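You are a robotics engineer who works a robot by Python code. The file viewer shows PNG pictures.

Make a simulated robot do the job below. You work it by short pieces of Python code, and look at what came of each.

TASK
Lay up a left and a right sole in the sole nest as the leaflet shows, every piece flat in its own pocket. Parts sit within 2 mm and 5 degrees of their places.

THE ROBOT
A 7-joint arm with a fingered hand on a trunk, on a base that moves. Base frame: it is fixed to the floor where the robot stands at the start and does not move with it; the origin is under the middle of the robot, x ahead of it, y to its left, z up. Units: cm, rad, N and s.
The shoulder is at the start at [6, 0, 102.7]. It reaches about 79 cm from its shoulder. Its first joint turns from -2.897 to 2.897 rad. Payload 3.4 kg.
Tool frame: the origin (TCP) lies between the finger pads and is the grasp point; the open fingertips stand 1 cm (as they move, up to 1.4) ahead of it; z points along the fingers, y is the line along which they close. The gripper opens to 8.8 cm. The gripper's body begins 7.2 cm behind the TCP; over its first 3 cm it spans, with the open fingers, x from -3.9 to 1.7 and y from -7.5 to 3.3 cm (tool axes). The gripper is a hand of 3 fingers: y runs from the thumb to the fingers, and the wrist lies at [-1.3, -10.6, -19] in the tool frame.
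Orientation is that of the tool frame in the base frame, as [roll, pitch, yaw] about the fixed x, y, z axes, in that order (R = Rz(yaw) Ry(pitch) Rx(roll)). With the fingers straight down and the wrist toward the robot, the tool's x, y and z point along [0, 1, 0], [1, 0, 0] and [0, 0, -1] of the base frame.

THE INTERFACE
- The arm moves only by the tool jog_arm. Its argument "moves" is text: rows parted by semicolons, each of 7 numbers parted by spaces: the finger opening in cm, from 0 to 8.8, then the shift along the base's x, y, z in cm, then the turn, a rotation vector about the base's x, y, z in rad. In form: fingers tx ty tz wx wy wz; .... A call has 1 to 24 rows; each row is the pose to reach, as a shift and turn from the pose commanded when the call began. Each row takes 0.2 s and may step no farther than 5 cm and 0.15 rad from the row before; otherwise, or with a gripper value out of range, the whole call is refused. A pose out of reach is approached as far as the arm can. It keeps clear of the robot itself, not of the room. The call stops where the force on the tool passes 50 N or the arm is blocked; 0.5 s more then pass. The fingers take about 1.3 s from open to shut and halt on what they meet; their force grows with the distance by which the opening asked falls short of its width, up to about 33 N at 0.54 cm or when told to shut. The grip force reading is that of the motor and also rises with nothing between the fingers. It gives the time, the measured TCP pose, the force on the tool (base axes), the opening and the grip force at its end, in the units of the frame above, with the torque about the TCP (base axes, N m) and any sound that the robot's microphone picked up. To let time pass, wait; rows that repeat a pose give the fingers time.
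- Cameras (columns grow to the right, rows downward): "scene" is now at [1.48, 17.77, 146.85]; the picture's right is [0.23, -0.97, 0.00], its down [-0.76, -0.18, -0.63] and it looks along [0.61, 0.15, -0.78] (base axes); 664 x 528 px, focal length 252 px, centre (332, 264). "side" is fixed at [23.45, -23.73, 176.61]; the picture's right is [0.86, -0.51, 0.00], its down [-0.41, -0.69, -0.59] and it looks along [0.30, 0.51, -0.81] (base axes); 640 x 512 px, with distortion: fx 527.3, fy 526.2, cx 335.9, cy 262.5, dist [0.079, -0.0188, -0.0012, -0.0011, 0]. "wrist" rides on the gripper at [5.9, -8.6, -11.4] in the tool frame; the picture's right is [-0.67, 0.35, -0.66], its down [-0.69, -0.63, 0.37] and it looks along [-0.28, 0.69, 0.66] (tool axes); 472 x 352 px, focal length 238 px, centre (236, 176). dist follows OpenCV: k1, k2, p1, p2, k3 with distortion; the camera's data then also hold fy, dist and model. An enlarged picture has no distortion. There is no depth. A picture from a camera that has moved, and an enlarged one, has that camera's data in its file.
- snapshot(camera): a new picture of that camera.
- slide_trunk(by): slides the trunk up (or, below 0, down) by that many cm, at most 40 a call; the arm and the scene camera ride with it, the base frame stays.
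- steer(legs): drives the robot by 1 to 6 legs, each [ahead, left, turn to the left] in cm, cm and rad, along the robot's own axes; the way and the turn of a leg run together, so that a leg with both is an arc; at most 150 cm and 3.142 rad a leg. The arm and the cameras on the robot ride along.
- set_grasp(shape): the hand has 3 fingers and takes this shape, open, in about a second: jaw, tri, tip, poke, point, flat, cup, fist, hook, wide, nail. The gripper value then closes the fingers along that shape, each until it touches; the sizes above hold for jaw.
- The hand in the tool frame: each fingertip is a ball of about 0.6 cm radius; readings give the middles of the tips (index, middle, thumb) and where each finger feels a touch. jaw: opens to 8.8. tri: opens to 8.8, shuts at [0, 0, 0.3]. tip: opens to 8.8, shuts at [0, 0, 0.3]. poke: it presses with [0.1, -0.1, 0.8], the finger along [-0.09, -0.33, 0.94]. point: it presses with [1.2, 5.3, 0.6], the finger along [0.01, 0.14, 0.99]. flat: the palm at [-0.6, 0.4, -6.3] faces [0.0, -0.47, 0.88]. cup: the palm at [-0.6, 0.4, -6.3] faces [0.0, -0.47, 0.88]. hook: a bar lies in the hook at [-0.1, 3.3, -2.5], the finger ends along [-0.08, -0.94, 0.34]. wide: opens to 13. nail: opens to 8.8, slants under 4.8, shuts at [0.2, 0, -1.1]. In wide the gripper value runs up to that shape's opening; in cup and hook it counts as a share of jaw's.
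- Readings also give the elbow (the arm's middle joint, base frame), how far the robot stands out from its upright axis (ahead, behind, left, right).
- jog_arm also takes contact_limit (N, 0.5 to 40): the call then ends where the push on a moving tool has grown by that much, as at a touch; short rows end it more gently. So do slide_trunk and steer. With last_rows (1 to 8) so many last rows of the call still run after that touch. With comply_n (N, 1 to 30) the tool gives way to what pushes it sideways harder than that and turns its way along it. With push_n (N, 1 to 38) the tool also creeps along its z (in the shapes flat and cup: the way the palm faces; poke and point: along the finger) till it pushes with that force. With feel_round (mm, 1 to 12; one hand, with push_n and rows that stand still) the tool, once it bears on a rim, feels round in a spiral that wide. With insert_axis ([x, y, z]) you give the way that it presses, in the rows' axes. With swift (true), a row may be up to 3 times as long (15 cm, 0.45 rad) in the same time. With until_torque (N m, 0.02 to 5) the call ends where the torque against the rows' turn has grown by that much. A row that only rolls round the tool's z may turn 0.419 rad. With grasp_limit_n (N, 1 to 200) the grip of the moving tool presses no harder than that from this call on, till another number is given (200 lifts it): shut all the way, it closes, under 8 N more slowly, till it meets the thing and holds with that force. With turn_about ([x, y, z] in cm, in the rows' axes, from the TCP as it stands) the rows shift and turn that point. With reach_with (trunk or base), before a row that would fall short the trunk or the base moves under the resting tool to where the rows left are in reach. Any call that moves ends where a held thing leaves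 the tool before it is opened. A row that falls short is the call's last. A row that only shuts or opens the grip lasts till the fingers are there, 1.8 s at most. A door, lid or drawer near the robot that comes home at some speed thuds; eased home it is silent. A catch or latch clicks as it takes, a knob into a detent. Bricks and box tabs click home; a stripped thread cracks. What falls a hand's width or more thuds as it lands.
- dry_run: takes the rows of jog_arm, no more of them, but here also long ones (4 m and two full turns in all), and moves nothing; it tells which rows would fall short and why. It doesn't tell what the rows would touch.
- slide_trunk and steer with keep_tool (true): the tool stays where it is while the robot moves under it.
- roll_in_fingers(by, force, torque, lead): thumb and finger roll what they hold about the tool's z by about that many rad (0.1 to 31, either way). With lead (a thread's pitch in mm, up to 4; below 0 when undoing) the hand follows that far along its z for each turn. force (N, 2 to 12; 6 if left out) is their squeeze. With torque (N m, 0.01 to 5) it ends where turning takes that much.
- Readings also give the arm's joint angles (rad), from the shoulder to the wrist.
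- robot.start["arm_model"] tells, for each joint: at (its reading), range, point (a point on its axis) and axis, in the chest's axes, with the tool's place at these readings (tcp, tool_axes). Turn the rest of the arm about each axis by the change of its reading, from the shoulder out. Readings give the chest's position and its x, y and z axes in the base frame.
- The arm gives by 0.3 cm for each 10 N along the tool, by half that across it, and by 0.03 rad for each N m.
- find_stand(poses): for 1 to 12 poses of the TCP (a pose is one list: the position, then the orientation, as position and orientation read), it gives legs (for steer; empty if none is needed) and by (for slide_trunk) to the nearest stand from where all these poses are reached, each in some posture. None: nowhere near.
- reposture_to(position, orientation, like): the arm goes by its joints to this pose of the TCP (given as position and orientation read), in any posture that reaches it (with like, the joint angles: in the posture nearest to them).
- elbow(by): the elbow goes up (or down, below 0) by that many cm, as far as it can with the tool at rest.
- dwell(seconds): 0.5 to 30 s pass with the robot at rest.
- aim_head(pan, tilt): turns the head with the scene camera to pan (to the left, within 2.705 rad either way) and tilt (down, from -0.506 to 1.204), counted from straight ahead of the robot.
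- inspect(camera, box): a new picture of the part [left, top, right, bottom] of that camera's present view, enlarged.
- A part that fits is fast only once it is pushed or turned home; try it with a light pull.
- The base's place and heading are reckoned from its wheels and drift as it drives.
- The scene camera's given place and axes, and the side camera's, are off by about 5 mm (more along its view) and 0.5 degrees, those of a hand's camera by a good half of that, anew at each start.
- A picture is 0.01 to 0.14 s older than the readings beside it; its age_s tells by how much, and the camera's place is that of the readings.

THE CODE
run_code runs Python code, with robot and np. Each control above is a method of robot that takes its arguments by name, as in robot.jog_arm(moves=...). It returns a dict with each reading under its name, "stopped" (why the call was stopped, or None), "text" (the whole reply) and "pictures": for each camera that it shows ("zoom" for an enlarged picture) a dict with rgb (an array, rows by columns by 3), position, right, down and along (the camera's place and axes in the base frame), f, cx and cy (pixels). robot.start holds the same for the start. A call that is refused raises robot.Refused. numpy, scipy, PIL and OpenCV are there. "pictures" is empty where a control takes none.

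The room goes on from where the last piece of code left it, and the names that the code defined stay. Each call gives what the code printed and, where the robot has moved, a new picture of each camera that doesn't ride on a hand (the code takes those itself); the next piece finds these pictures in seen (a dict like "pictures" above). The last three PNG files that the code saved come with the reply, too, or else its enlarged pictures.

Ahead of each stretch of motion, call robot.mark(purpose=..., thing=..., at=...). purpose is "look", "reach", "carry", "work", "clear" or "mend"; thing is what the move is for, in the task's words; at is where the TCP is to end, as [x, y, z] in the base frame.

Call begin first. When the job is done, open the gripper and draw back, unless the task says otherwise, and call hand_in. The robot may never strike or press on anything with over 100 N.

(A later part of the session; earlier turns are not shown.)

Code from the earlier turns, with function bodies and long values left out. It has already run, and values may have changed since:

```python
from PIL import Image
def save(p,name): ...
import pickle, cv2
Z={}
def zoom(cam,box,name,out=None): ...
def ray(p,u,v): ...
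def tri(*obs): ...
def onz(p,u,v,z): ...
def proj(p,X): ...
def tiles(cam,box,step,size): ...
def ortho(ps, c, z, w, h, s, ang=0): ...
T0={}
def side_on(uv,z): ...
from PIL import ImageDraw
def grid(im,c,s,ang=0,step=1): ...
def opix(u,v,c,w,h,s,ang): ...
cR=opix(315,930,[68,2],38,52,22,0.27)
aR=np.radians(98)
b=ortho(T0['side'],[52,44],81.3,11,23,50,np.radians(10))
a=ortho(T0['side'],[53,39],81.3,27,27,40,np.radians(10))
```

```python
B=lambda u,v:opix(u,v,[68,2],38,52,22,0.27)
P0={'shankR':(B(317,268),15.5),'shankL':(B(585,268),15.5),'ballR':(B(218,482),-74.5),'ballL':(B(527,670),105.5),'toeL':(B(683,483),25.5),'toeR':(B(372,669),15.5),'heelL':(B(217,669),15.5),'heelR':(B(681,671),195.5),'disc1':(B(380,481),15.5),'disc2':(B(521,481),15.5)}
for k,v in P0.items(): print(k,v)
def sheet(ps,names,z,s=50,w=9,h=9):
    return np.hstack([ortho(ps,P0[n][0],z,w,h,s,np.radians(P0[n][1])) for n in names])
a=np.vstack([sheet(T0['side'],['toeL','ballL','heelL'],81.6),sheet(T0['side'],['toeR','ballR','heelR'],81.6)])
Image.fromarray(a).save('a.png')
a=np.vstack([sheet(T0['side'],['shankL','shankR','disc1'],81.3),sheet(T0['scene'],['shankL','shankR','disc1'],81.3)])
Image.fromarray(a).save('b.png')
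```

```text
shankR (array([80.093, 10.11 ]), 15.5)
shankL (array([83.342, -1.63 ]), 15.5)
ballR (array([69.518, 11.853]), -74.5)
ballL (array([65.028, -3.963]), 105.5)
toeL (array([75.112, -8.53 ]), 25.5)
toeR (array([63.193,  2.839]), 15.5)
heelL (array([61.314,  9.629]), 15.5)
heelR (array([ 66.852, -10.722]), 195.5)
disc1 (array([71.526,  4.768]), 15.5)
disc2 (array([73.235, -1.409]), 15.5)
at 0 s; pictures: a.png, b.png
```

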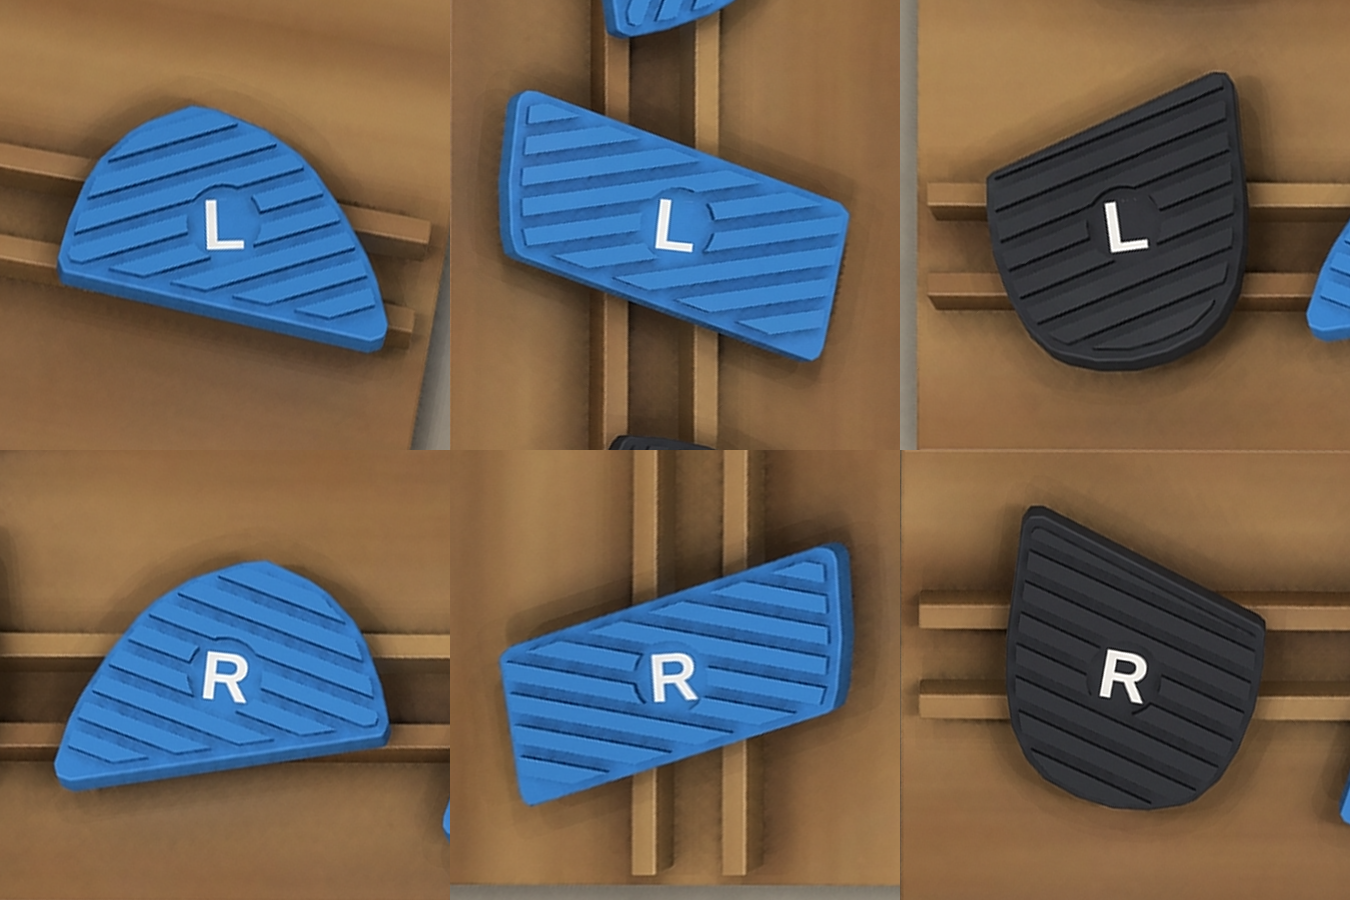

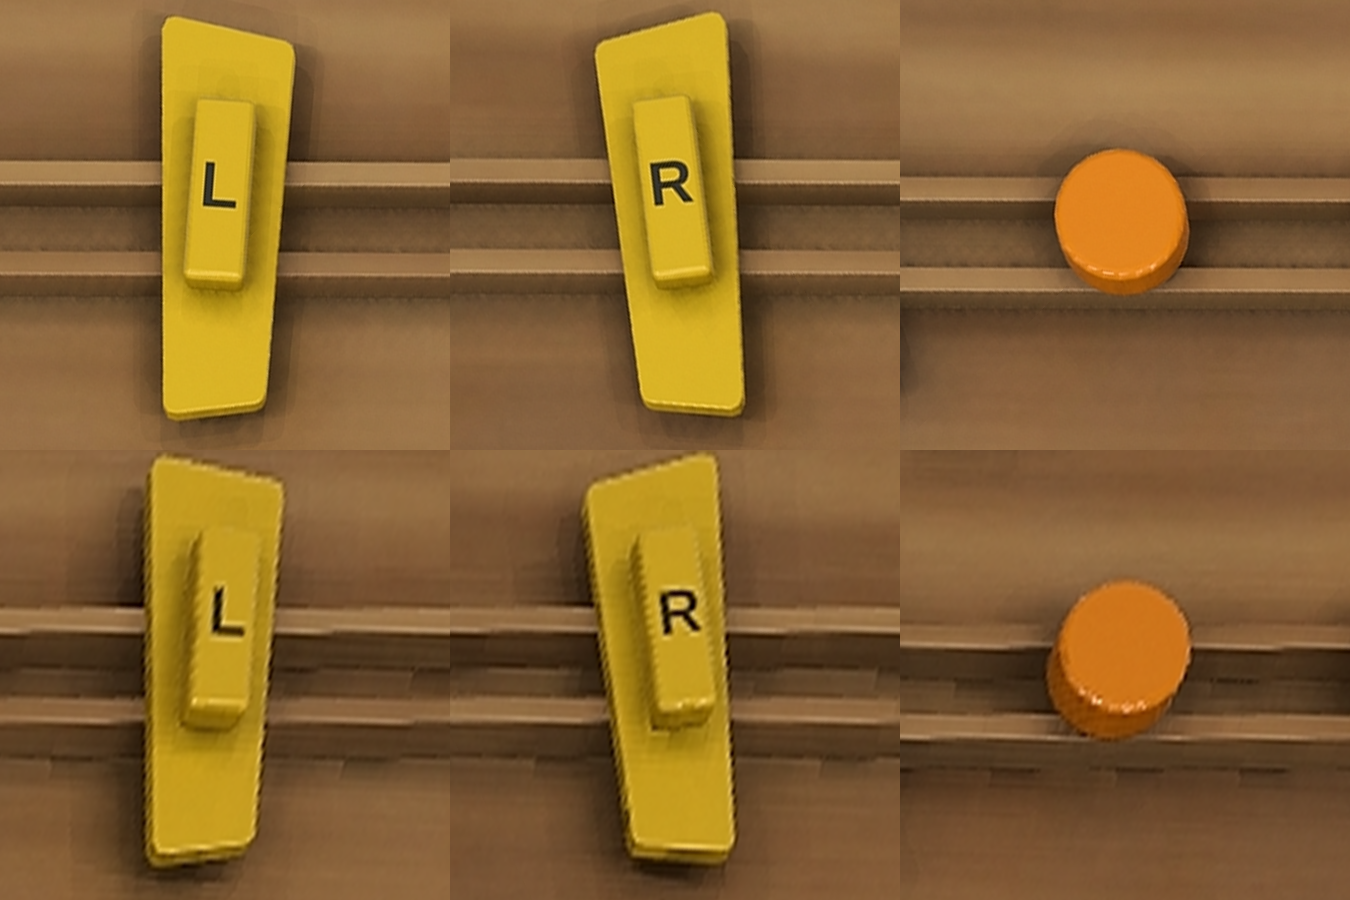

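```python
from scipy.spatial.transform import Rotation as Rot
from scipy.optimize import least_squares
ps=robot.start['pictures']['scene']
for z in (30,40,50,60,70,80,84):
    print(z,onz(ps,335,410,z),onz(ps,320,480,z),'|',onz(Z['base'],270,357,z),onz(Z['base'],150,418,z),onz(Z['base'],296,370,z),onz(Z['base'],355,505,z))
zoom('scene',[280,330,664,528],'self','a.png')
AM=robot.start['arm_model']
def fk(q,all=False):
    R=np.eye(3);t=np.zeros(3);pts=[]
    for i in range(7):
        a=np.array(AM['axis'][i]);a=a/np.linalg.norm(a);p=np.array(AM['point'][i])
        pts.append(R@p+t)
        Ri=Rot.from_rotvec(a*(q[i]-AM['at'][i])).as_matrix()
        t=R@(p-Ri@p)+t;R=R@Ri
    T=np.array(AM['tool_axes']).T
    return (R@np.array(AM['tcp'])+t,R@T,pts) if all else (R@np.array(AM['tcp'])+t,R@T)
print(fk(robot.start['joint angles'],True))
def pose(x,y,z,psi): return [x,y,z,np.pi,0,np.radians(psi)+np.pi/2]
print(robot.find_stand(poses=[pose(46.8,79,81,102),pose(52,44,82,100),pose(51,2,81,9),pose(54,33,82,-79)])['text'])
print(robot.find_stand(poses=[pose(80,10,82,105),pose(83.3,-1.6,82,105),pose(52,44,82,100),pose(66.8,-10.7,82,-75),pose(54,33,82,100)])['text'])
```

```text
30 [19.461 20.678 30.   ] [-2.787 20.943 30.   ] | [11.453 45.866 30.   ] [-9.358 46.19  30.   ] [14.478 41.412 30.   ] [14.482 16.433 30.   ]
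40 [17.923 20.429 40.   ] [-2.422 20.672 40.   ] | [12.271 41.119 40.   ] [-7.12  41.421 40.   ] [15.09  36.969 40.   ] [15.094 13.694 40.   ]
50 [16.384 20.18  50.   ] [-2.056 20.4   50.   ] | [13.09  36.372 50.   ] [-4.883 36.652 50.   ] [15.702 32.526 50.   ] [15.706 10.954 50.   ]
60 [14.845 19.932 60.   ] [-1.691 20.129 60.   ] | [13.908 31.625 60.   ] [-2.645 31.882 60.   ] [16.314 28.082 60.   ] [16.317  8.215 60.   ]
70 [13.306 19.683 70.   ] [-1.326 19.857 70.   ] | [14.726 26.878 70.   ] [-0.407 27.113 70.   ] [16.926 23.639 70.   ] [16.929  5.475 70.   ]
80 [11.767 19.434 80.   ] [-0.961 19.585 80.   ] | [15.544 22.131 80.   ] [ 1.831 22.344 80.   ] [17.538 19.196 80.   ] [17.541  2.736 80.   ]
84 [11.152 19.334 84.   ] [-0.815 19.477 84.   ] | [15.872 20.232 84.   ] [ 2.726 20.437 84.   ] [17.783 17.419 84.   ] [17.785  1.64  84.   ]
(array([21.133, 37.191,  8.514]), array([[-0.   ,  1.   , -0.001],
       [ 1.   ,  0.   ,  0.001],
       [ 0.001, -0.001, -1.   ]]), [array([  6.07,  -0.09, -15.32]), array([ 6.08, -0.11,  0.03]), array([6.13 , 0.389, 7.83 ]), array([ 6.654,  4.937, 25.801]), array([ 7.912, 14.974, 28.667]), array([10.56 , 35.903, 27.502]), array([14.771, 35.905, 21.913])])
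legs: [[15.0, 30.0, 0.0]]
by: 0.0
legs: [[45.0, 7.5, 0.0], [0.0, 0.0, 0.262]]
by: -20.0
at 0 s; pictures: scene, side, a.png
```

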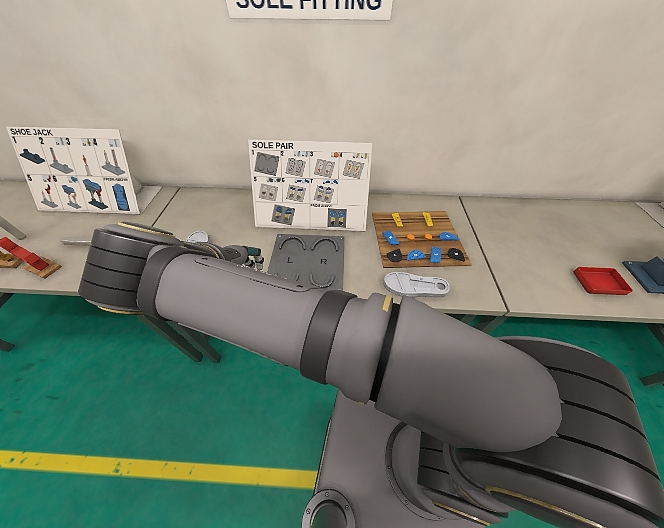

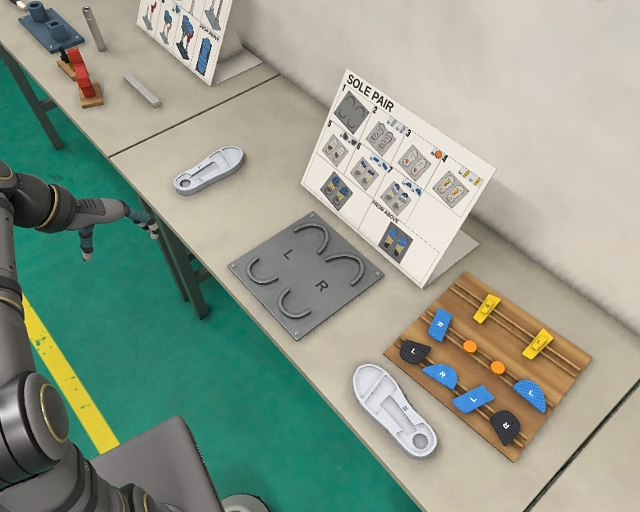

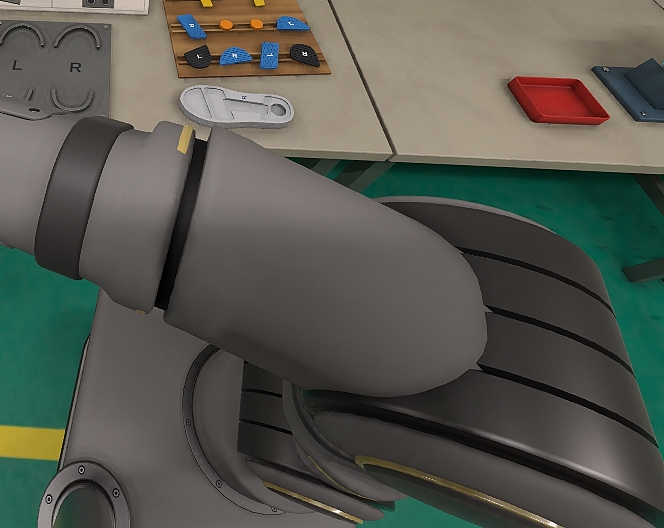

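```python
import time
TH=np.radians(10.2)
def ds(x,y): return np.array([x*np.cos(TH)+y*np.sin(TH),-x*np.sin(TH)+y*np.cos(TH)])
def xy(d,s): return np.array([d*np.cos(TH)-s*np.sin(TH),d*np.sin(TH)+s*np.cos(TH)])
Z['sd_full']=robot.inspect(camera='side',box=[0,0,640,512])['pictures']['zoom']
a=ortho(Z['sd_full'],xy(60,25),79.7,130,70,8,TH);grid(a,0,8,step=10).save('a.png')
def Rtool(psi,tilt=None):
    R=Rot.from_euler('xyz',[np.pi,0,np.radians(psi)+np.pi/2]).as_matrix()
    return R
lo=np.array(AM['range'])[:,0];hi=np.array(AM['range'])[:,1]
def ik(p,R,q0,base,zc=102.72):
    Rb=Rot.from_euler('z',base[2]).as_matrix();pc=Rb.T@(np.array(p)-np.array([base[0],base[1],zc]));Rc=Rb.T@R
    def f(q):
        t,RR=fk(q);return np.r_[t-pc,30*Rot.from_matrix(RR@Rc.T).as_rotvec(),0.3*(q-q0)]
    s=least_squares(f,np.clip(q0,lo+.02,hi-.02),bounds=(lo,hi));return s.x,np.linalg.norm(s.fun[:6])
def chain(q,base,wps):
    cur=wps[0]
    for w in wps[1:]:
        for t in np.linspace(0,1,12)[1:]:
            c=np.array(cur[1:])*(1-t)+np.array(w[1:])*t
            q,e=ik(c[:3],Rtool(c[3]),q,base)
        el=fk(q,True)[2][3]
        print(w[0],np.round(q,2),round(e,2),'elbow',np.round(el));cur=w
    return q
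A=[*xy(14,28),TH];Bs=[*xy(17.5,0),TH]
q=np.array(robot.start['joint angles'])
h=np.array(A[:2])+Rot.from_euler('z',TH).apply([20.5,37.4,0])[:2]
q=chain(q,A,[('s',*h,111,10),('soleL',46.8,79,81,101),('nestL',52,44,82,100),('soleR',51,2,81,8),('nestR',54,33,82,-80),('up',54,33,92,-80)])
h=np.array([54,33])+np.array(Bs[:2])-np.array(A[:2])
q=chain(q,Bs,[('s',*h,92,-80),('disc1',71.5,4.8,82,15),('hL',45,43,83,100),('disc2',73.2,-1.4,82,15),('hR',47.5,32,83,100),('shL',83.3,-1.6,82,12),('nL',50,44,83,13),('shR',80,10,82,19),('nR',52,33,83,7),('heelL',61.3,9.6,82,37),('n',45,43,83,27),('heelR',66.9,-10.7,82,-80),('n',47.5,32,83,100),('ballR',69.5,11.9,82,-57),('n',56,33,83,24),('ballL',65,-4,82,86),('n',54,45,83,-3),('toeL',75,-8.5,82,14),('n',58,46,83,-3)])
```

```text
soleL [-0.28  1.11  0.65  1.14 -0.02  0.64 -1.06] 0.0 elbow [29.  9.  9.]
nestL [ 0.83  0.83  0.89  1.83  0.04  0.78 -1.71] 0.0 elbow [ 22. -14.  16.]
soleR [ 1.57  0.75  0.62  1.8   0.42  0.42 -1.48] 0.0 elbow [  8. -20.  17.]
nestR [ 0.58  0.74  0.85  1.94  1.88 -1.31 -0.61] 0.0 elbow [24. -9. 18.]
up [ 0.71  0.5   1.02  1.9   2.08 -1.41 -0.84] 0.0 elbow [19. -7. 22.]
disc1 [ 1.09  0.86  1.    1.92  1.63 -0.35 -2.35] 0.01 elbow [ 18. -17.  16.]
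hL [ 0.39  1.39  1.45  2.02  1.57 -0.75 -3.  ] 2.12 elbow [31. -7.  4.]
disc2 [ 1.38  1.36  1.38  1.79  1.47 -0.74 -2.71] 0.0 elbow [ 14. -25.   5.]
hR [ 0.76  1.18  1.4   2.34  1.57 -0.56 -3.  ] 5.02 elbow [ 26. -15.   9.]
shL [ 1.02  1.5   1.42  1.22  1.56 -0.82 -2.93] 0.0 elbow [ 23. -20.   1.]
nL [ 0.05  1.38  1.43  1.85  1.08 -1.51 -1.34] 0.0 elbow [32.  2.  5.]
shR [ 0.94  1.48  1.43  1.46  1.4  -0.84 -2.67] 0.0 elbow [ 24. -19.   2.]
nR [ 0.45  1.36  1.47  2.21  1.05 -1.54 -1.28] 0.0 elbow [31. -8.  5.]
heelL [ 1.51  1.36  1.45  2.28  1.4  -0.73 -2.73] 0.0 elbow [ 11. -25.   5.]
n [ 0.13  1.42  1.48  2.06  1.01 -1.49 -1.43] 0.0 elbow [32.  0.  4.]
heelR [ 1.28  1.42  1.42  1.81  1.13 -1.72 -1.05] 0.0 elbow [ 17. -24.   3.]
n [ 0.76  1.19  1.4   2.34  1.57 -0.56 -3.  ] 5.02 elbow [ 26. -15.   9.]
ballR [ 0.72  1.4   1.39  1.72  1.18 -1.73 -0.99] 0.0 elbow [ 28. -15.   4.]
n [ 0.59  1.36  1.46  2.16  1.03 -1.24 -1.66] 0.0 elbow [ 29. -12.   5.]
ballL [ 0.9   0.82  0.42  1.52  0.34  1.09 -2.09] 0.0 elbow [ 20. -16.  15.]
n [-0.27  0.96  0.92  1.59  1.59 -1.21 -1.15] 0.0 elbow [27.  9. 13.]
toeL [ 1.41  1.4   1.38  1.6   1.65 -0.73 -3.  ] 0.11 elbow [ 14. -25.   4.]
n [-0.1   1.39  1.37  1.43  1.14 -1.52 -1.35] 0.0 elbow [31.  6.  4.]
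at 0 s; pictures: a.png
```

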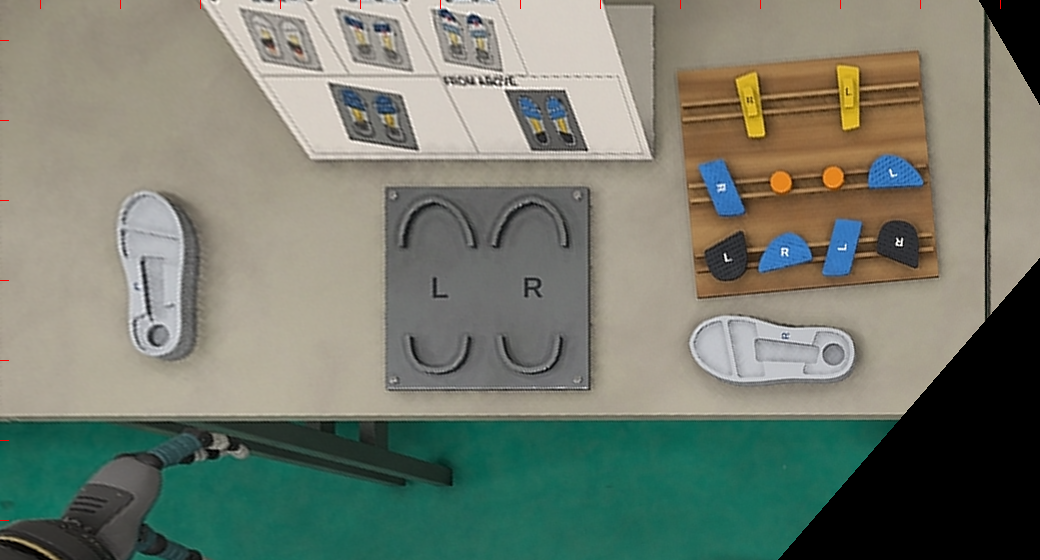

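```python
zoom('side',[345,358,415,414],'sdRa');zoom('side',[375,406,445,462],'sdRb');zoom('side',[355,385,425,441],'sdRc')
def up2(c,ang,dx,dy=0): return np.array(c[:2])+dx*np.array([np.cos(ang),np.sin(ang)])+dy*np.array([-np.sin(ang),np.cos(ang)])
def stretch(a,lo_=90,hi_=225): return np.clip((a.astype(float)-lo_)/(hi_-lo_)*255,0,255).astype(np.uint8)
a=ortho([Z['sdRa'],Z['sdRb'],Z['sdRc']],up2(cR,aR,5),81.7,10,11,100,aR);Image.fromarray(stretch(a)).save('a.png')
a=ortho([Z['sdRa'],Z['sdRb'],Z['sdRc']],up2(cR,aR,-5),81.7,10,11,100,aR);Image.fromarray(stretch(a)).save('b.png')
```

```text
at 0 s; pictures: a.png, b.png
```

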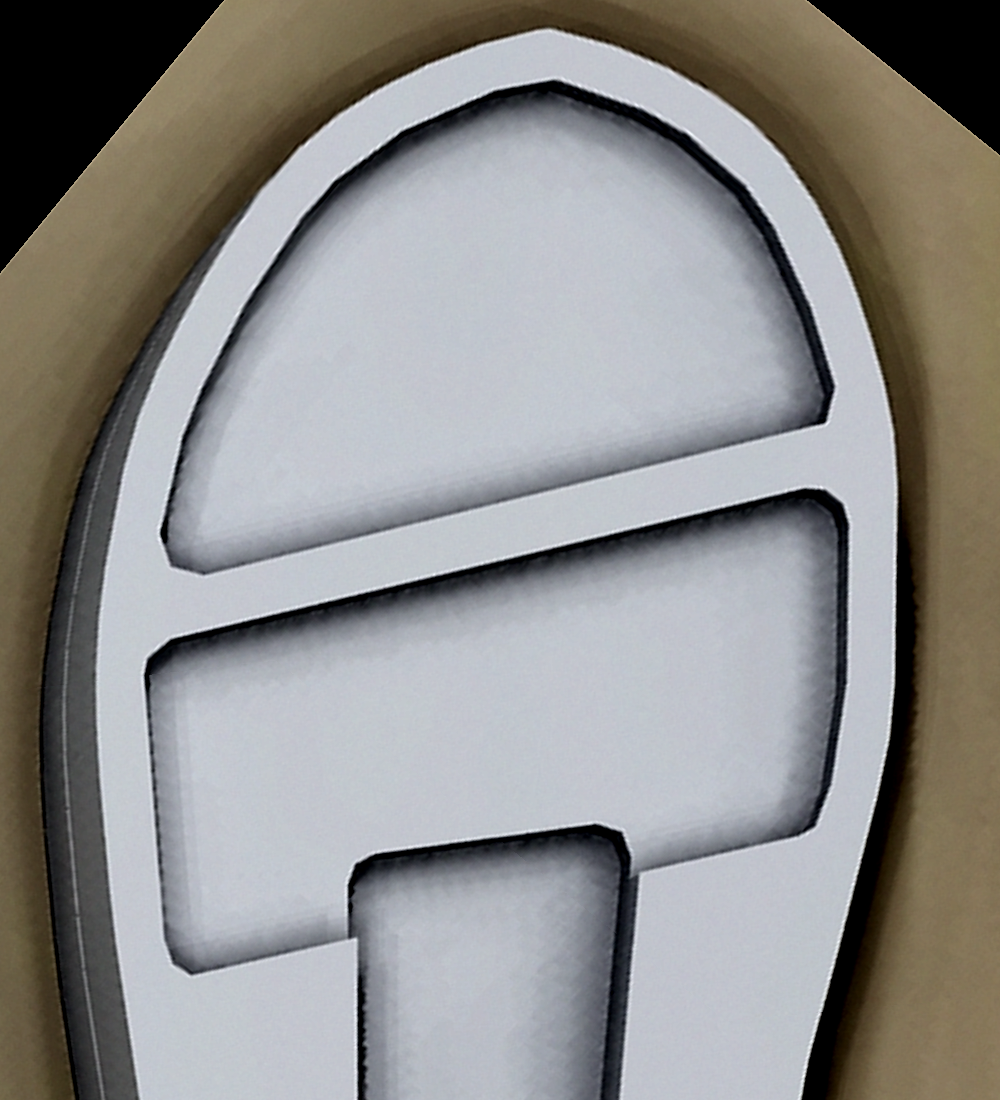

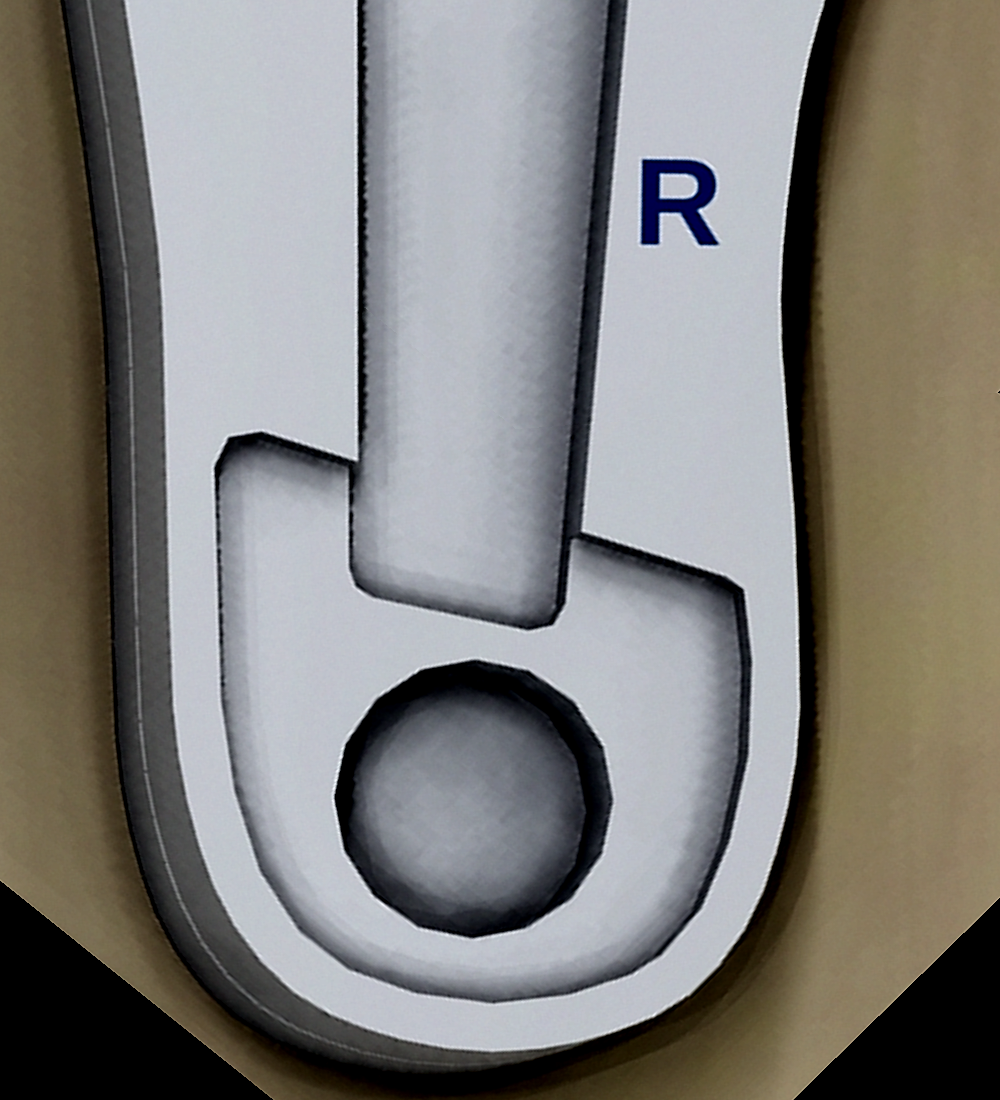

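```python
lib=r'''
import numpy as np, cv2, time
from PIL import Image, ImageDraw
from scipy.spatial.transform import Rotation as Rot
from scipy.optimize import least_squares
from scipy.ndimage import map_coordinates, gaussian_filter1d
from scipy.spatial import ConvexHull
SIZE={'scene':(664,528),'side':(640,512),'wrist':(472,352)}
def projd(p,X):
    d=np.asarray(X,float)-np.array(p['position']);z=d@np.array(p['along'])
    x=(d@np.array(p['right']))/z;y=(d@np.array(p['down']))/z
    if 'dist' in p:
        k1,k2,p1,p2,_=p['dist'];r2=x*x+y*y;g=1+k1*r2+k2*r2*r2
        x,y=x*g+2*p1*x*y+p2*(r2+2*x*x),y*g+p1*(r2+2*y*y)+2*p2*x*y
    return np.stack([p['cx']+p['f']*x,p['cy']+p.get('fy',p['f'])*y],-1)
def shot(cam,pts,zf=6,pad=6):
    """mosaic of enlarged pictures round the 3D points; one virtual pinhole camera"""
    r=robot.snapshot(camera=cam);p=r['pictures'][cam];W,H=SIZE[cam]
    pts=np.asarray(pts,float);pts=pts[(pts-p['position'])@p['along']>1]
    uv=projd(p,pts);a=np.clip(uv.min(0)-pad,0,[W,H]);b=np.clip(uv.max(0)+pad,0,[W,H])
    if (b-a).min()<4: return None
    w=int(round(W/zf));h=int(round(w*H/W));ts=[]
    def st(a,b,w,W):
        if b-a<=w: return [int(np.clip((a+b-w)/2,0,W-w))]
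        n=int(np.ceil((b-a-w)/(w-8)))+1
        return [int(np.clip(round(x),0,W-w)) for x in np.linspace(a,b-w,n)]
    for x in st(a[0],b[0],w,W):
        for y in st(a[1],b[1],h,H):
            ts.append(robot.inspect(camera=cam,box=[x,y,x+w,y+h])['pictures']['zoom'])
    F=ts[0]['f']
    x0=min(-t['cx']/t['f'] for t in ts);x1=max((W-t['cx'])/t['f'] for t in ts)
    y0=min(-t['cy']/t['f'] for t in ts);y1=max((H-t['cy'])/t['f'] for t in ts)
    o=dict(ts[0]);o['cx']=-x0*F;o['cy']=-y0*F
    uu,vv=np.meshgrid(np.arange(int((x1-x0)*F))+.5,np.arange(int((y1-y0)*F))+.5)
    out=np.zeros(uu.shape+(3,),np.uint8);best=np.full(uu.shape,-1.)
    for t in ts:
        u=((uu-o['cx'])/F*t['f']+t['cx']-.5).astype(np.float32);v=((vv-o['cy'])/F*t['f']+t['cy']-.5).astype(np.float32)
        m=np.minimum(np.minimum(u,W-1-u),np.minimum(v,H-1-v));k=m>best
        out[k]=cv2.remap(t['rgb'],u,v,cv2.INTER_CUBIC,borderMode=cv2.BORDER_REPLICATE)[k];best[k]=m[k]
    o['rgb']=out;o['cam']=cam;o['stand']=STAND[0]
    o['tcp']=np.array(r.get('position',LAST['position']),float);o['ori']=np.array(r.get('orientation',LAST['orientation']),float)
    o['tips']=r.get('fingertips',LAST.get('fingertips'))
    return o
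def box3(c,rx,ry=None,rz=1.):
    ry=ry or rx
    return np.array([[c[0]+i*rx,c[1]+j*ry,c[2]+k*rz] for i in(-1,0,1) for j in(-1,0,1) for k in(-1,1)])
def Rz(a): return np.array([[np.cos(a),-np.sin(a),0],[np.sin(a),np.cos(a),0],[0,0,1]])
def T6(x):
    """pose [x,y,z,yaw,(rx,ry)] -> R,t"""
    R=Rz(x[3])
    if len(x)>4: R=Rot.from_rotvec([x[4],x[5],0]).as_matrix()@R
    return R,np.array(x[:3],float)
def app(x,P): R,t=T6(x);return np.asarray(P)@R.T+t
def samp(poly,closed,step=0.25,marg=0.08):
    """points and outward normals (to the right of travel) along a 3D polyline"""
    P=[];N=[];poly=np.asarray(poly,float);n=len(poly)
    for i in range(n if closed else n-1):
        a,b=poly[i],poly[(i+1)%n];L=np.linalg.norm(b-a)
        if L<0.25: continue
        k=max(1,int(round((L-2*marg)/step)));t=(b-a)/L
        for j in range(k):
            P.append(a+t*(marg+(L-2*marg)*(j+.5)/k));N.append([t[1],-t[0],0])
    return np.array(P),np.array(N)
def profiles(img,uv,n,rad,wid=2):
    s=np.arange(-rad-4,rad+4.01,.5);t=np.stack([-n[:,1],n[:,0]],1);acc=0
    ws=np.linspace(-wid,wid,5)
    for w in ws:
        q=uv[:,None,:]+s[None,:,None]*n[:,None,:]+w*t[:,None,:]-.5
        acc=acc+map_coordinates(img,[q[...,1],q[...,0]],order=1,mode='constant',cval=np.nan)
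    return s,acc/len(ws)
def findedge(img,uv,n,rad,thr,wid=2,rel=0.5):
    """falling edge along n (bright inside); nearest strong peak"""
    s,pr=profiles(img,uv,n,rad,wid);bad=np.isnan(pr).any(1);pr=np.nan_to_num(pr)
    g=-gaussian_filter1d(pr,2.0,axis=1,order=1)*2
    off=np.zeros(len(uv));ok=np.zeros(len(uv),bool);st=np.zeros(len(uv))
    m=np.abs(s)<=rad
    for i in range(len(uv)):
        if bad[i]: continue
        gi=g[i];pk=np.where((gi[1:-1]>gi[:-2])&(gi[1:-1]>=gi[2:])&m[1:-1]&(gi[1:-1]>thr))[0]+1
        if not len(pk): continue
        pk=pk[gi[pk]>rel*gi[pk].max()];j=pk[np.argmin(np.abs(s[pk]))]
        d=(gi[j-1]-gi[j+1])/(2*(gi[j-1]-2*gi[j]+gi[j+1]));off[i]=s[j]+.5*d;ok[i]=True;st[i]=gi[j]
    return off,ok,st
'''
open('lib1.py','w').write(lib);exec(lib)
STAND=[0];LAST=dict(robot.start)
t=time.time()
S0={}
S0['side_nest']=shot('side',box3([53,39,81],15))
S0['scene_nest']=shot('scene',box3([53,39,81],15))
S0['wrist_nest']=shot('wrist',box3([53,39,81],15))
S0['side_L']=shot('side',box3([46.8,79,81],11,6))
S0['side_R']=shot('side',box3([51,2,81],6,11));S0['scene_R']=shot('scene',box3([51,2,81],6,11))
S0['side_b']=shot('side',box3([73,1,81],15,16));S0['scene_b']=shot('scene',box3([73,1,81],15,16))
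print(time.time()-t,{k:v['rgb'].shape for k,v in S0.items()})
cN=np.array([53,39.]);aN=np.radians(10.2)
a=ortho(S0['side_nest'],up2(cN,aN,7.5),81.3,24,9,65,aN);b=ortho(S0['side_nest'],up2(cN,aN,-8),81.3,24,9,65,aN)
Image.fromarray(stretch(np.vstack([a,b]),30,170)).save('a.png')
Image.fromarray(S0['wrist_nest']['rgb']).save('b.png')
print(robot.snapshot(camera='wrist').keys())
```

```text
49.86011838912964 {'side_nest': (999, 1168, 3), 'scene_nest': (593, 747, 3), 'wrist_nest': (1056, 1056, 3), 'side_L': (512, 669, 3), 'side_R': (882, 800, 3), 'scene_R': (528, 664, 3), 'side_b': (1297, 1429, 3), 'scene_b': (527, 675, 3)}
dict_keys(['stopped', 'text', 'taken', 'pictures'])
at 0 s; pictures: a.png, b.png
```

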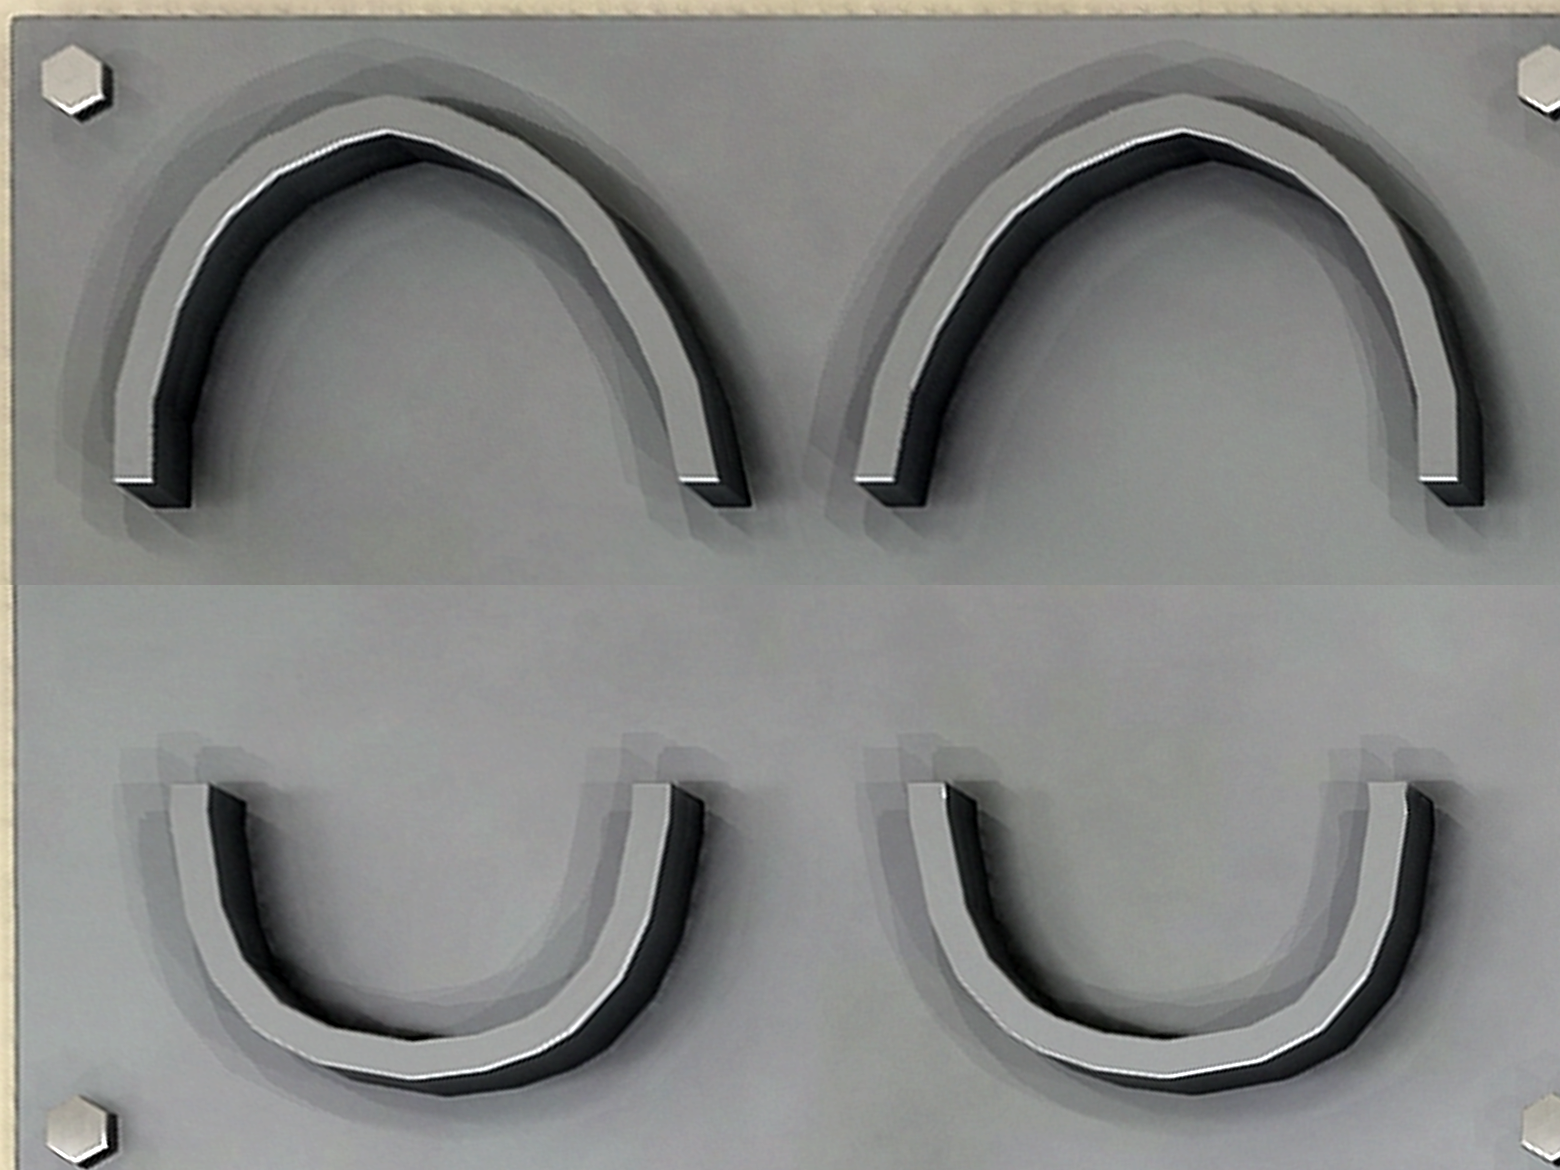

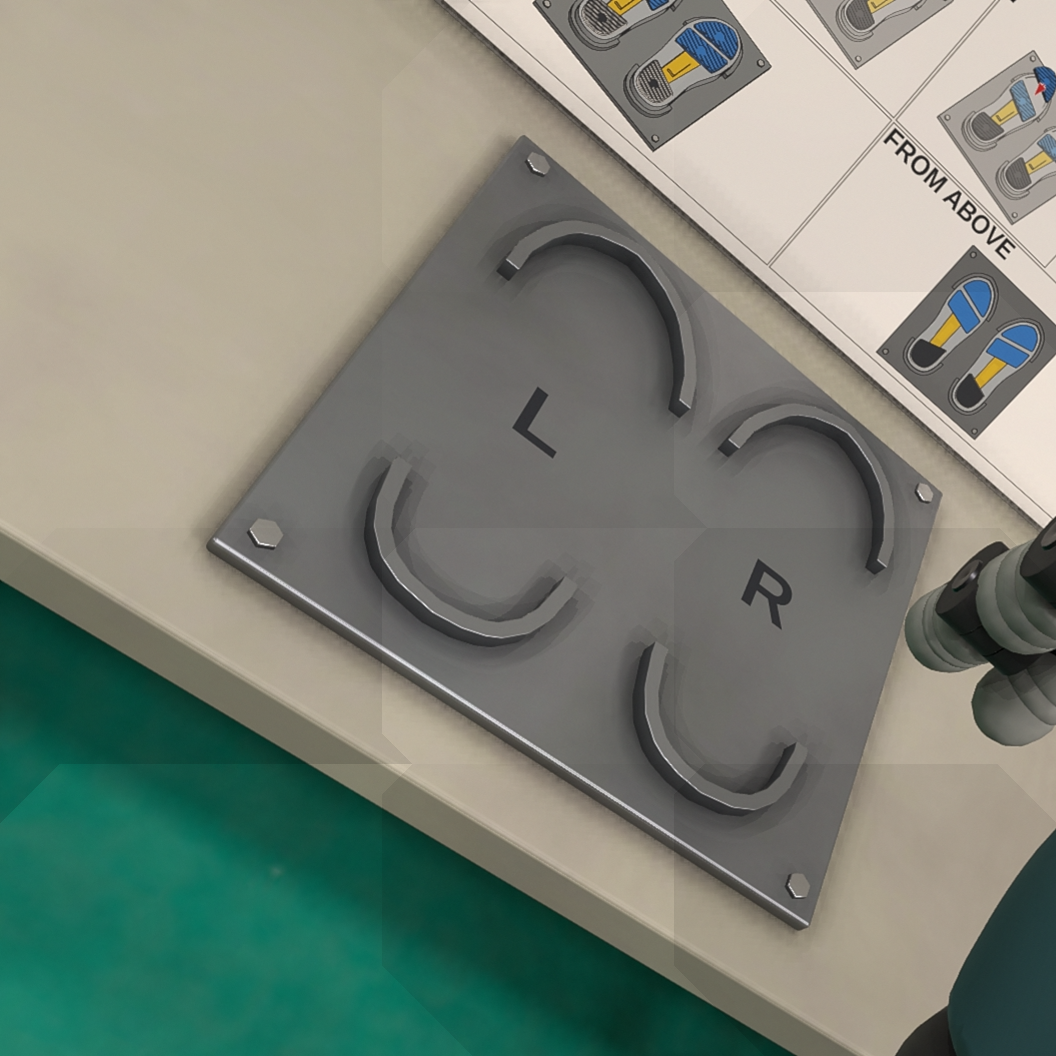

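```python
lib=r'''
def sA(l,z=0):
    return [[5+(550-v)/100-(0.045 if z else 0)*-1,(500-u)/100-(0.075 if z else 0),z] for u,v in l]
def sB(l,z=0):
    return [[-5+(550-v)/100-(0.02 if z else 0)*-1,(500-u)/100-(0.075 if z else 0),z] for u,v in l]
OUT=np.array(sA([(548,28),(485,42),(420,68),(360,102),(300,147),(262,190),(222,250),(185,312),(150,385),(122,460),(105,550),(96,650),(100,780),(112,920),(124,1000)])+sB([(135,100),(152,220),(163,350),(167,480),(171,640),(177,730),(190,810),(218,900),(255,962),(310,1005),(390,1038),(490,1052),(580,1042),(650,1017),(700,987),(745,930),(775,870),(795,790),(801,700),(799,600),(793,490),(786,400),(781,300),(787,200),(803,100)])+sA([(815,1035),(845,930),(872,830),(888,750),(897,640),(898,520),(893,430),(872,335),(835,235),(785,155),(745,118),(690,82),(620,50)]))
TOE=np.array(sA([(556,80),(485,93),(402,131),(334,178),(300,217),(244,305),(186,432),(161,535),(171,564),(203,575),(825,423),(835,388),(808,297),(775,222),(748,182),(695,136),(640,106)]))
BALL=np.array(sA([(638,873),(800,836),(818,826),(833,777),(846,690),(850,525),(838,498),(812,488),(173,638),(152,653),(145,675),(151,780),(166,945),(172,961),(191,975),(357,938)]))
HEEL=np.array(sB([(358,462),(262,432),(228,437),(215,466),(219,690),(233,795),(255,868),(297,932),(352,973),(420,994),(492,1002),(570,992),(635,972),(668,950),(703,908),(737,815),(748,755),(752,665),(746,595),(732,576),(583,533)]))
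SHL=np.array([BALL[-1],HEEL[0]]);SHR=np.array([HEEL[-1],BALL[0]])
SHF=np.array(sA([(631,876),(632,855),(622,831),(596,823),(372,855),(355,866),(348,885),(348,935)],-.3))
SHB=np.array(sB([(350,465),(351,570),(357,587),(372,597),(530,630),(552,626),(564,605),(571,540)],-.3))
HC=np.array(sB([(474,798)],-.3))[0]
HOLE=np.array([HC+[1.385*np.cos(a),1.385*np.sin(a),0] for a in np.arange(16)*np.pi/8])
def build(parts):
    P=[];N=[];G=[]
    for g,poly,cl,sg in parts:
        p,n=samp(poly,cl);P.append(p);N.append(n*sg);G+=[g]*len(p)
    return {'P':np.vstack(P),'N':np.vstack(N),'G':np.array(G)}
MOD={}
MOD['sole']=build([('out',OUT,1,1),('toe',TOE,1,-1),('ball',BALL,0,-1),('heel',HEEL,0,-1),('shs',SHL,0,-1),('shs',SHR,0,-1),('shf',SHF,0,-1),('shb',SHB,0,-1),('hole',HOLE,1,-1)])
def nT(l): return [[7.5+(292.5-v)/65,(787.5-u)/65,0] for u,v in l]
def nB(l): return [[-8+(877.5-v)/65,(788-u)/65,0] for u,v in l]
NTi=np.array(nT([(895,479),(912,388),(973,268),(1015,212),(1075,169),(1184,127),(1298,174),(1352,226),(1390,300),(1417,395),(1419,479)]))
NTo=np.array(nT([(856,479),(876,375),(940,248),(985,188),(1053,137),(1184,91),(1317,140),(1382,200),(1426,285),(1455,387),(1458,479)]))
NHi=np.array(nB([(946,783),(963,880),(988,950),(1030,1003),(1090,1029),(1165,1040),(1248,1027),(1300,1000),(1336,953),(1362,878),(1369,783)]))
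NHo=np.array(nB([(908,783),(926,888),(955,968),(1005,1032),(1078,1066),(1165,1079),(1262,1062),(1325,1030),(1371,972),(1399,888),(1408,783)]))
MOD['nest']=build([('in',NTi,0,1),('o',NTo,0,-1),('in',NHi,0,-1),('o',NHo,0,1),('e',NTi[[0]].tolist()+NTo[[0]].tolist(),0,-1),('e',NTi[[-1]].tolist()+NTo[[-1]].tolist(),0,1)])
MIR=np.array([1,-1,1.])
X={'c_side':np.zeros(6),'c_scene':np.zeros(6),'c_wrist':np.zeros(6),'d0':np.zeros(3)}
PRI={'c_side':np.r_[.5,.5,.9,[.009]*3],'c_scene':np.r_[.5,.5,.9,[.009]*3],'c_wrist':np.r_[.3,.3,.5,[.005]*3]}
def camof(p,X):
    R=np.stack([p['right'],p['down'],p['along']],1).astype(float);t=np.array(p['position'],float)
    c=X['c_'+p['cam']];t=t+R@c[:3];R=R@Rot.from_rotvec(c[3:]).as_matrix()
    e=X.get(p.get('e'))
    if e is not None:
        E=Rot.from_rotvec(e[3:]).as_matrix();t=p['tcp']+E@(t-p['tcp'])+e[:3];R=E@R
    d=X['d%d'%(0 if p['cam']=='side' else p['stand'])];D=Rz(d[2]);C=np.array([55,30,0.])
    return D@R,D@(t-C)+C+[d[0],d[1],0]
def cor(p,XX=None):
    R,t=camof(p,XX or X);q=dict(p);q.update(position=t,right=R[:,0],down=R[:,1],along=R[:,2]);return q
def pj(p,Rt,W):
    c=(W-Rt[1])@Rt[0];return np.stack([p['cx']+p['f']*c[:,0]/c[:,2],p['cy']+p['f']*c[:,1]/c[:,2]],1)
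def chan(p,kind):
    k='ch_'+kind
    if k not in p:
        a=p['rgb'].astype(np.float32)
        if kind=='white': p[k]=a.min(2)
    return p[k]
def measure(p,model,key,mir,rad=0.25,groups=None,thr=None):
    m=MOD[model];idx=np.arange(len(m['P']))
    if groups: idx=idx[np.isin(m['G'],groups)]
    s=MIR if mir else 1;P=m['P'][idx]*s;N=m['N'][idx]*s;Rt=camof(p,X)
    W=app(X[key],P);ok0=(W-Rt[1])@Rt[0][:,2]>2
    uv=pj(p,Rt,W);T=np.cross([0,0,1.],N)
    t=pj(p,Rt,app(X[key],P+.01*T))-uv;nn=(pj(p,Rt,app(X[key],P+.01*N))-uv)*100
    t/=np.linalg.norm(t,axis=1)[:,None];n=np.stack([t[:,1],-t[:,0]],1);sc=(n*nn).sum(1);n*=np.sign(sc)[:,None];sc=np.abs(sc)
    H,Wd=p['rgb'].shape[:2];ok0&=(uv[:,0]>0)&(uv[:,0]<Wd)&(uv[:,1]>0)&(uv[:,1]<H)
    if not ok0.any(): return None
    msc=np.median(sc[ok0]);img=chan(p,'white')
    off,ok,st=findedge(img,uv,n,max(2.5,rad*msc),thr or (5 if model=='sole' else 3),wid=max(1.5,.07*msc));ok&=ok0
    q=uv+n*off[:,None]
    ins=map_coordinates(img,(q-n*np.maximum(3,.13*sc)[:,None]-.5).T[::-1],order=1)
    if ok.sum()<5: return None
    if model=='sole': ok&=ins>0.85*np.percentile(ins[ok],80)
    else: ok&=(ins>0.8*np.median(ins[ok]))&(ins<1.25*np.median(ins[ok]))
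    if 'mask' in p: ok&=map_coordinates(p['mask'],(q-.5).T[::-1],order=0)==0
    return dict(p=p,model=model,key=key,mir=mir,idx=idx[ok],uv=q[ok],n=n[ok],sc=sc[ok],groups=groups,st=st[ok])
def gpts(g,X):
    if 'Pl' in g: return app(X[g['key']],g['Pl'])
    return app(X[g['key']],MOD[g['model']]['P'][g['idx']]*(MIR if g['mir'] else 1))
def gres(g,X):
    return ((pj(g['p'],camof(g['p'],X),gpts(g,X))-g['uv'])*g['n']).sum(1)
def gdeps(g):
    p=g['p'];return {g['key'],'c_'+p['cam'],p.get('e'),'d%d'%(0 if p['cam']=='side' else p['stand'])}
def gsig(g): return np.hypot(0.5,0.012*g['sc'])*g.get('w',1)
MU={}
def solve(gs,free,it=6,cov=False):
    """free: dict key -> indices (or None for all); robust Gauss-Newton"""
    gs=[g for g in gs if g is not None and len(g['uv'])]
    free={k:(list(range(len(X[k]))) if v is None else list(v)) for k,v in free.items()}
    col={};n=0
    for k,v in free.items(): col[k]=n;n+=len(v)
    for _ in range(it):
        H=np.eye(n)*1e-6;b=np.zeros(n)
        for g in gs:
            sg=gsig(g);r=gres(g,X)/sg;w=1/(1+(r/2.)**2)/4;cs=[];J=[]
            for k in gdeps(g)&set(free):
                for j,i in enumerate(free[k]):
                    Y=dict(X);Y[k]=X[k].copy();Y[k][i]+=1e-5;J.append((gres(g,Y)/sg-r)/1e-5);cs.append(col[k]+j)
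            if not cs: continue
            J=np.array(J).T;H[np.ix_(cs,cs)]+=J.T@(J*w[:,None]);b[cs]-=J.T@(w*r)
        for k,v in free.items():
            if k in PRI:
                for j,i in enumerate(v):
                    H[col[k]+j,col[k]+j]+=PRI[k][i]**-2;b[col[k]+j]-=(X[k][i]-(MU[k][i] if k in MU else 0))*PRI[k][i]**-2
        dx=np.linalg.solve(H,b)
        for k,v in free.items(): X[k]=X[k].copy();X[k][v]+=dx[col[k]:col[k]+len(v)]
        if np.abs(dx).max()<1e-4: break
    sd=np.sqrt(np.diag(np.linalg.inv(H)))
    return {k:sd[col[k]:col[k]+len(v)] for k,v in free.items()}
def remeasure(gs,rad):
    return [measure(g['p'],g['model'],g['key'],g['mir'],rad,g['groups']) if 'Pl' not in g else sil(g['p'],g['model'],g['key'],rad) for g in gs if g is not None]
def report(gs):
    for g in gs:
        if g is None or not len(g['uv']): continue
        r=gres(g,X)/g['sc']*10;print(g['p']['cam'],g['p'].get('name',''),g['key'],'m' if g.get('mir') else '',len(r),'mad mm %.2f mean %.2f'%(np.median(np.abs(r)),np.median(r)))
def overlay(p,gs,extra=(),crop=True,size=1000,pad=40):
    im=Image.fromarray(p['rgb']);Rt=camof(p,X);A=[]
    gs=[g for g in gs if g is not None and g['p'] is p]
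    for g in gs:
        W=gpts(g,X) if 'Pl' in g else app(X[g['key']],MOD[g['model']]['P']*(MIR if g['mir'] else 1))
        A.append((pj(p,Rt,W),(255,0,0)));A.append((g['uv'],(0,255,0)))
    for W in extra: A.append((pj(p,Rt,np.asarray(W,float)),(255,0,255)))
    a=np.zeros(2);b=np.array(im.size)
    if crop and A:
        al=np.vstack([x for x,_ in A]);a=np.clip(al.min(0)-pad,0,b-1).astype(int);b=np.clip(al.max(0)+pad,1,b).astype(int)
    im=im.crop((*a,*b));s=size/max(im.size);im=im.resize((int(im.size[0]*s),int(im.size[1]*s)),Image.BICUBIC);d=ImageDraw.Draw(im)
    for uv,c in A:
        for u,v in (uv-a)*s: d.ellipse([u-1.5,v-1.5,u+.5,v+.5],fill=c)
    return im
'''
open('lib2.py','w').write(lib);exec(lib)
for k,v in S0.items(): v['name']=k
X['nest']=np.array([*up2(cN,aN,0,-0.12),81.3,aN]);X['soleR0']=np.array([*cR,81.7,aR]);X['soleL0']=np.array([46.8,78.9,81.7,np.radians(10.)])
gs=[measure(S0['side_nest'],'nest','nest',m,.3) for m in(0,1)]+[measure(S0['side_R'],'sole','soleR0',0,.3),measure(S0['side_L'],'sole','soleL0',1,.4)]
for rad in(.3,.15,.1):
    solve(gs,{'nest':[0,1,3],'soleR0':[0,1,3],'soleL0':[0,1,3]});gs=remeasure(gs,rad)
report(gs);print(X)
overlay(S0['side_nest'],gs).save('a.png');overlay(S0['side_L'],gs).save('b.png')
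overlay(S0['wrist_nest'],[measure(S0['wrist_nest'],'nest','nest',m,.5) for m in(0,1)]).save('c.png')
```

```text
side side_nest nest  205 mad mm 0.16 mean -0.03
side side_nest nest m 204 mad mm 0.26 mean -0.05
side side_R soleR0  435 mad mm 0.08 mean 0.01
side side_L soleL0 m 407 mad mm 0.16 mean 0.03
{'c_side': array([0., 0., 0., 0., 0., 0.]), 'c_scene': array([0., 0., 0., 0., 0., 0.]), 'c_wrist': array([0., 0., 0., 0., 0., 0.]), 'd0': array([0., 0., 0.]), 'nest': array([53.003, 38.894, 81.3  ,  0.18 ]), 'soleR0': array([51.064,  2.18 , 81.7  ,  1.712]), 'soleL0': array([46.776, 78.657, 81.7  ,  0.22 ])}
at 0 s; pictures: a.png, b.png, c.png
```

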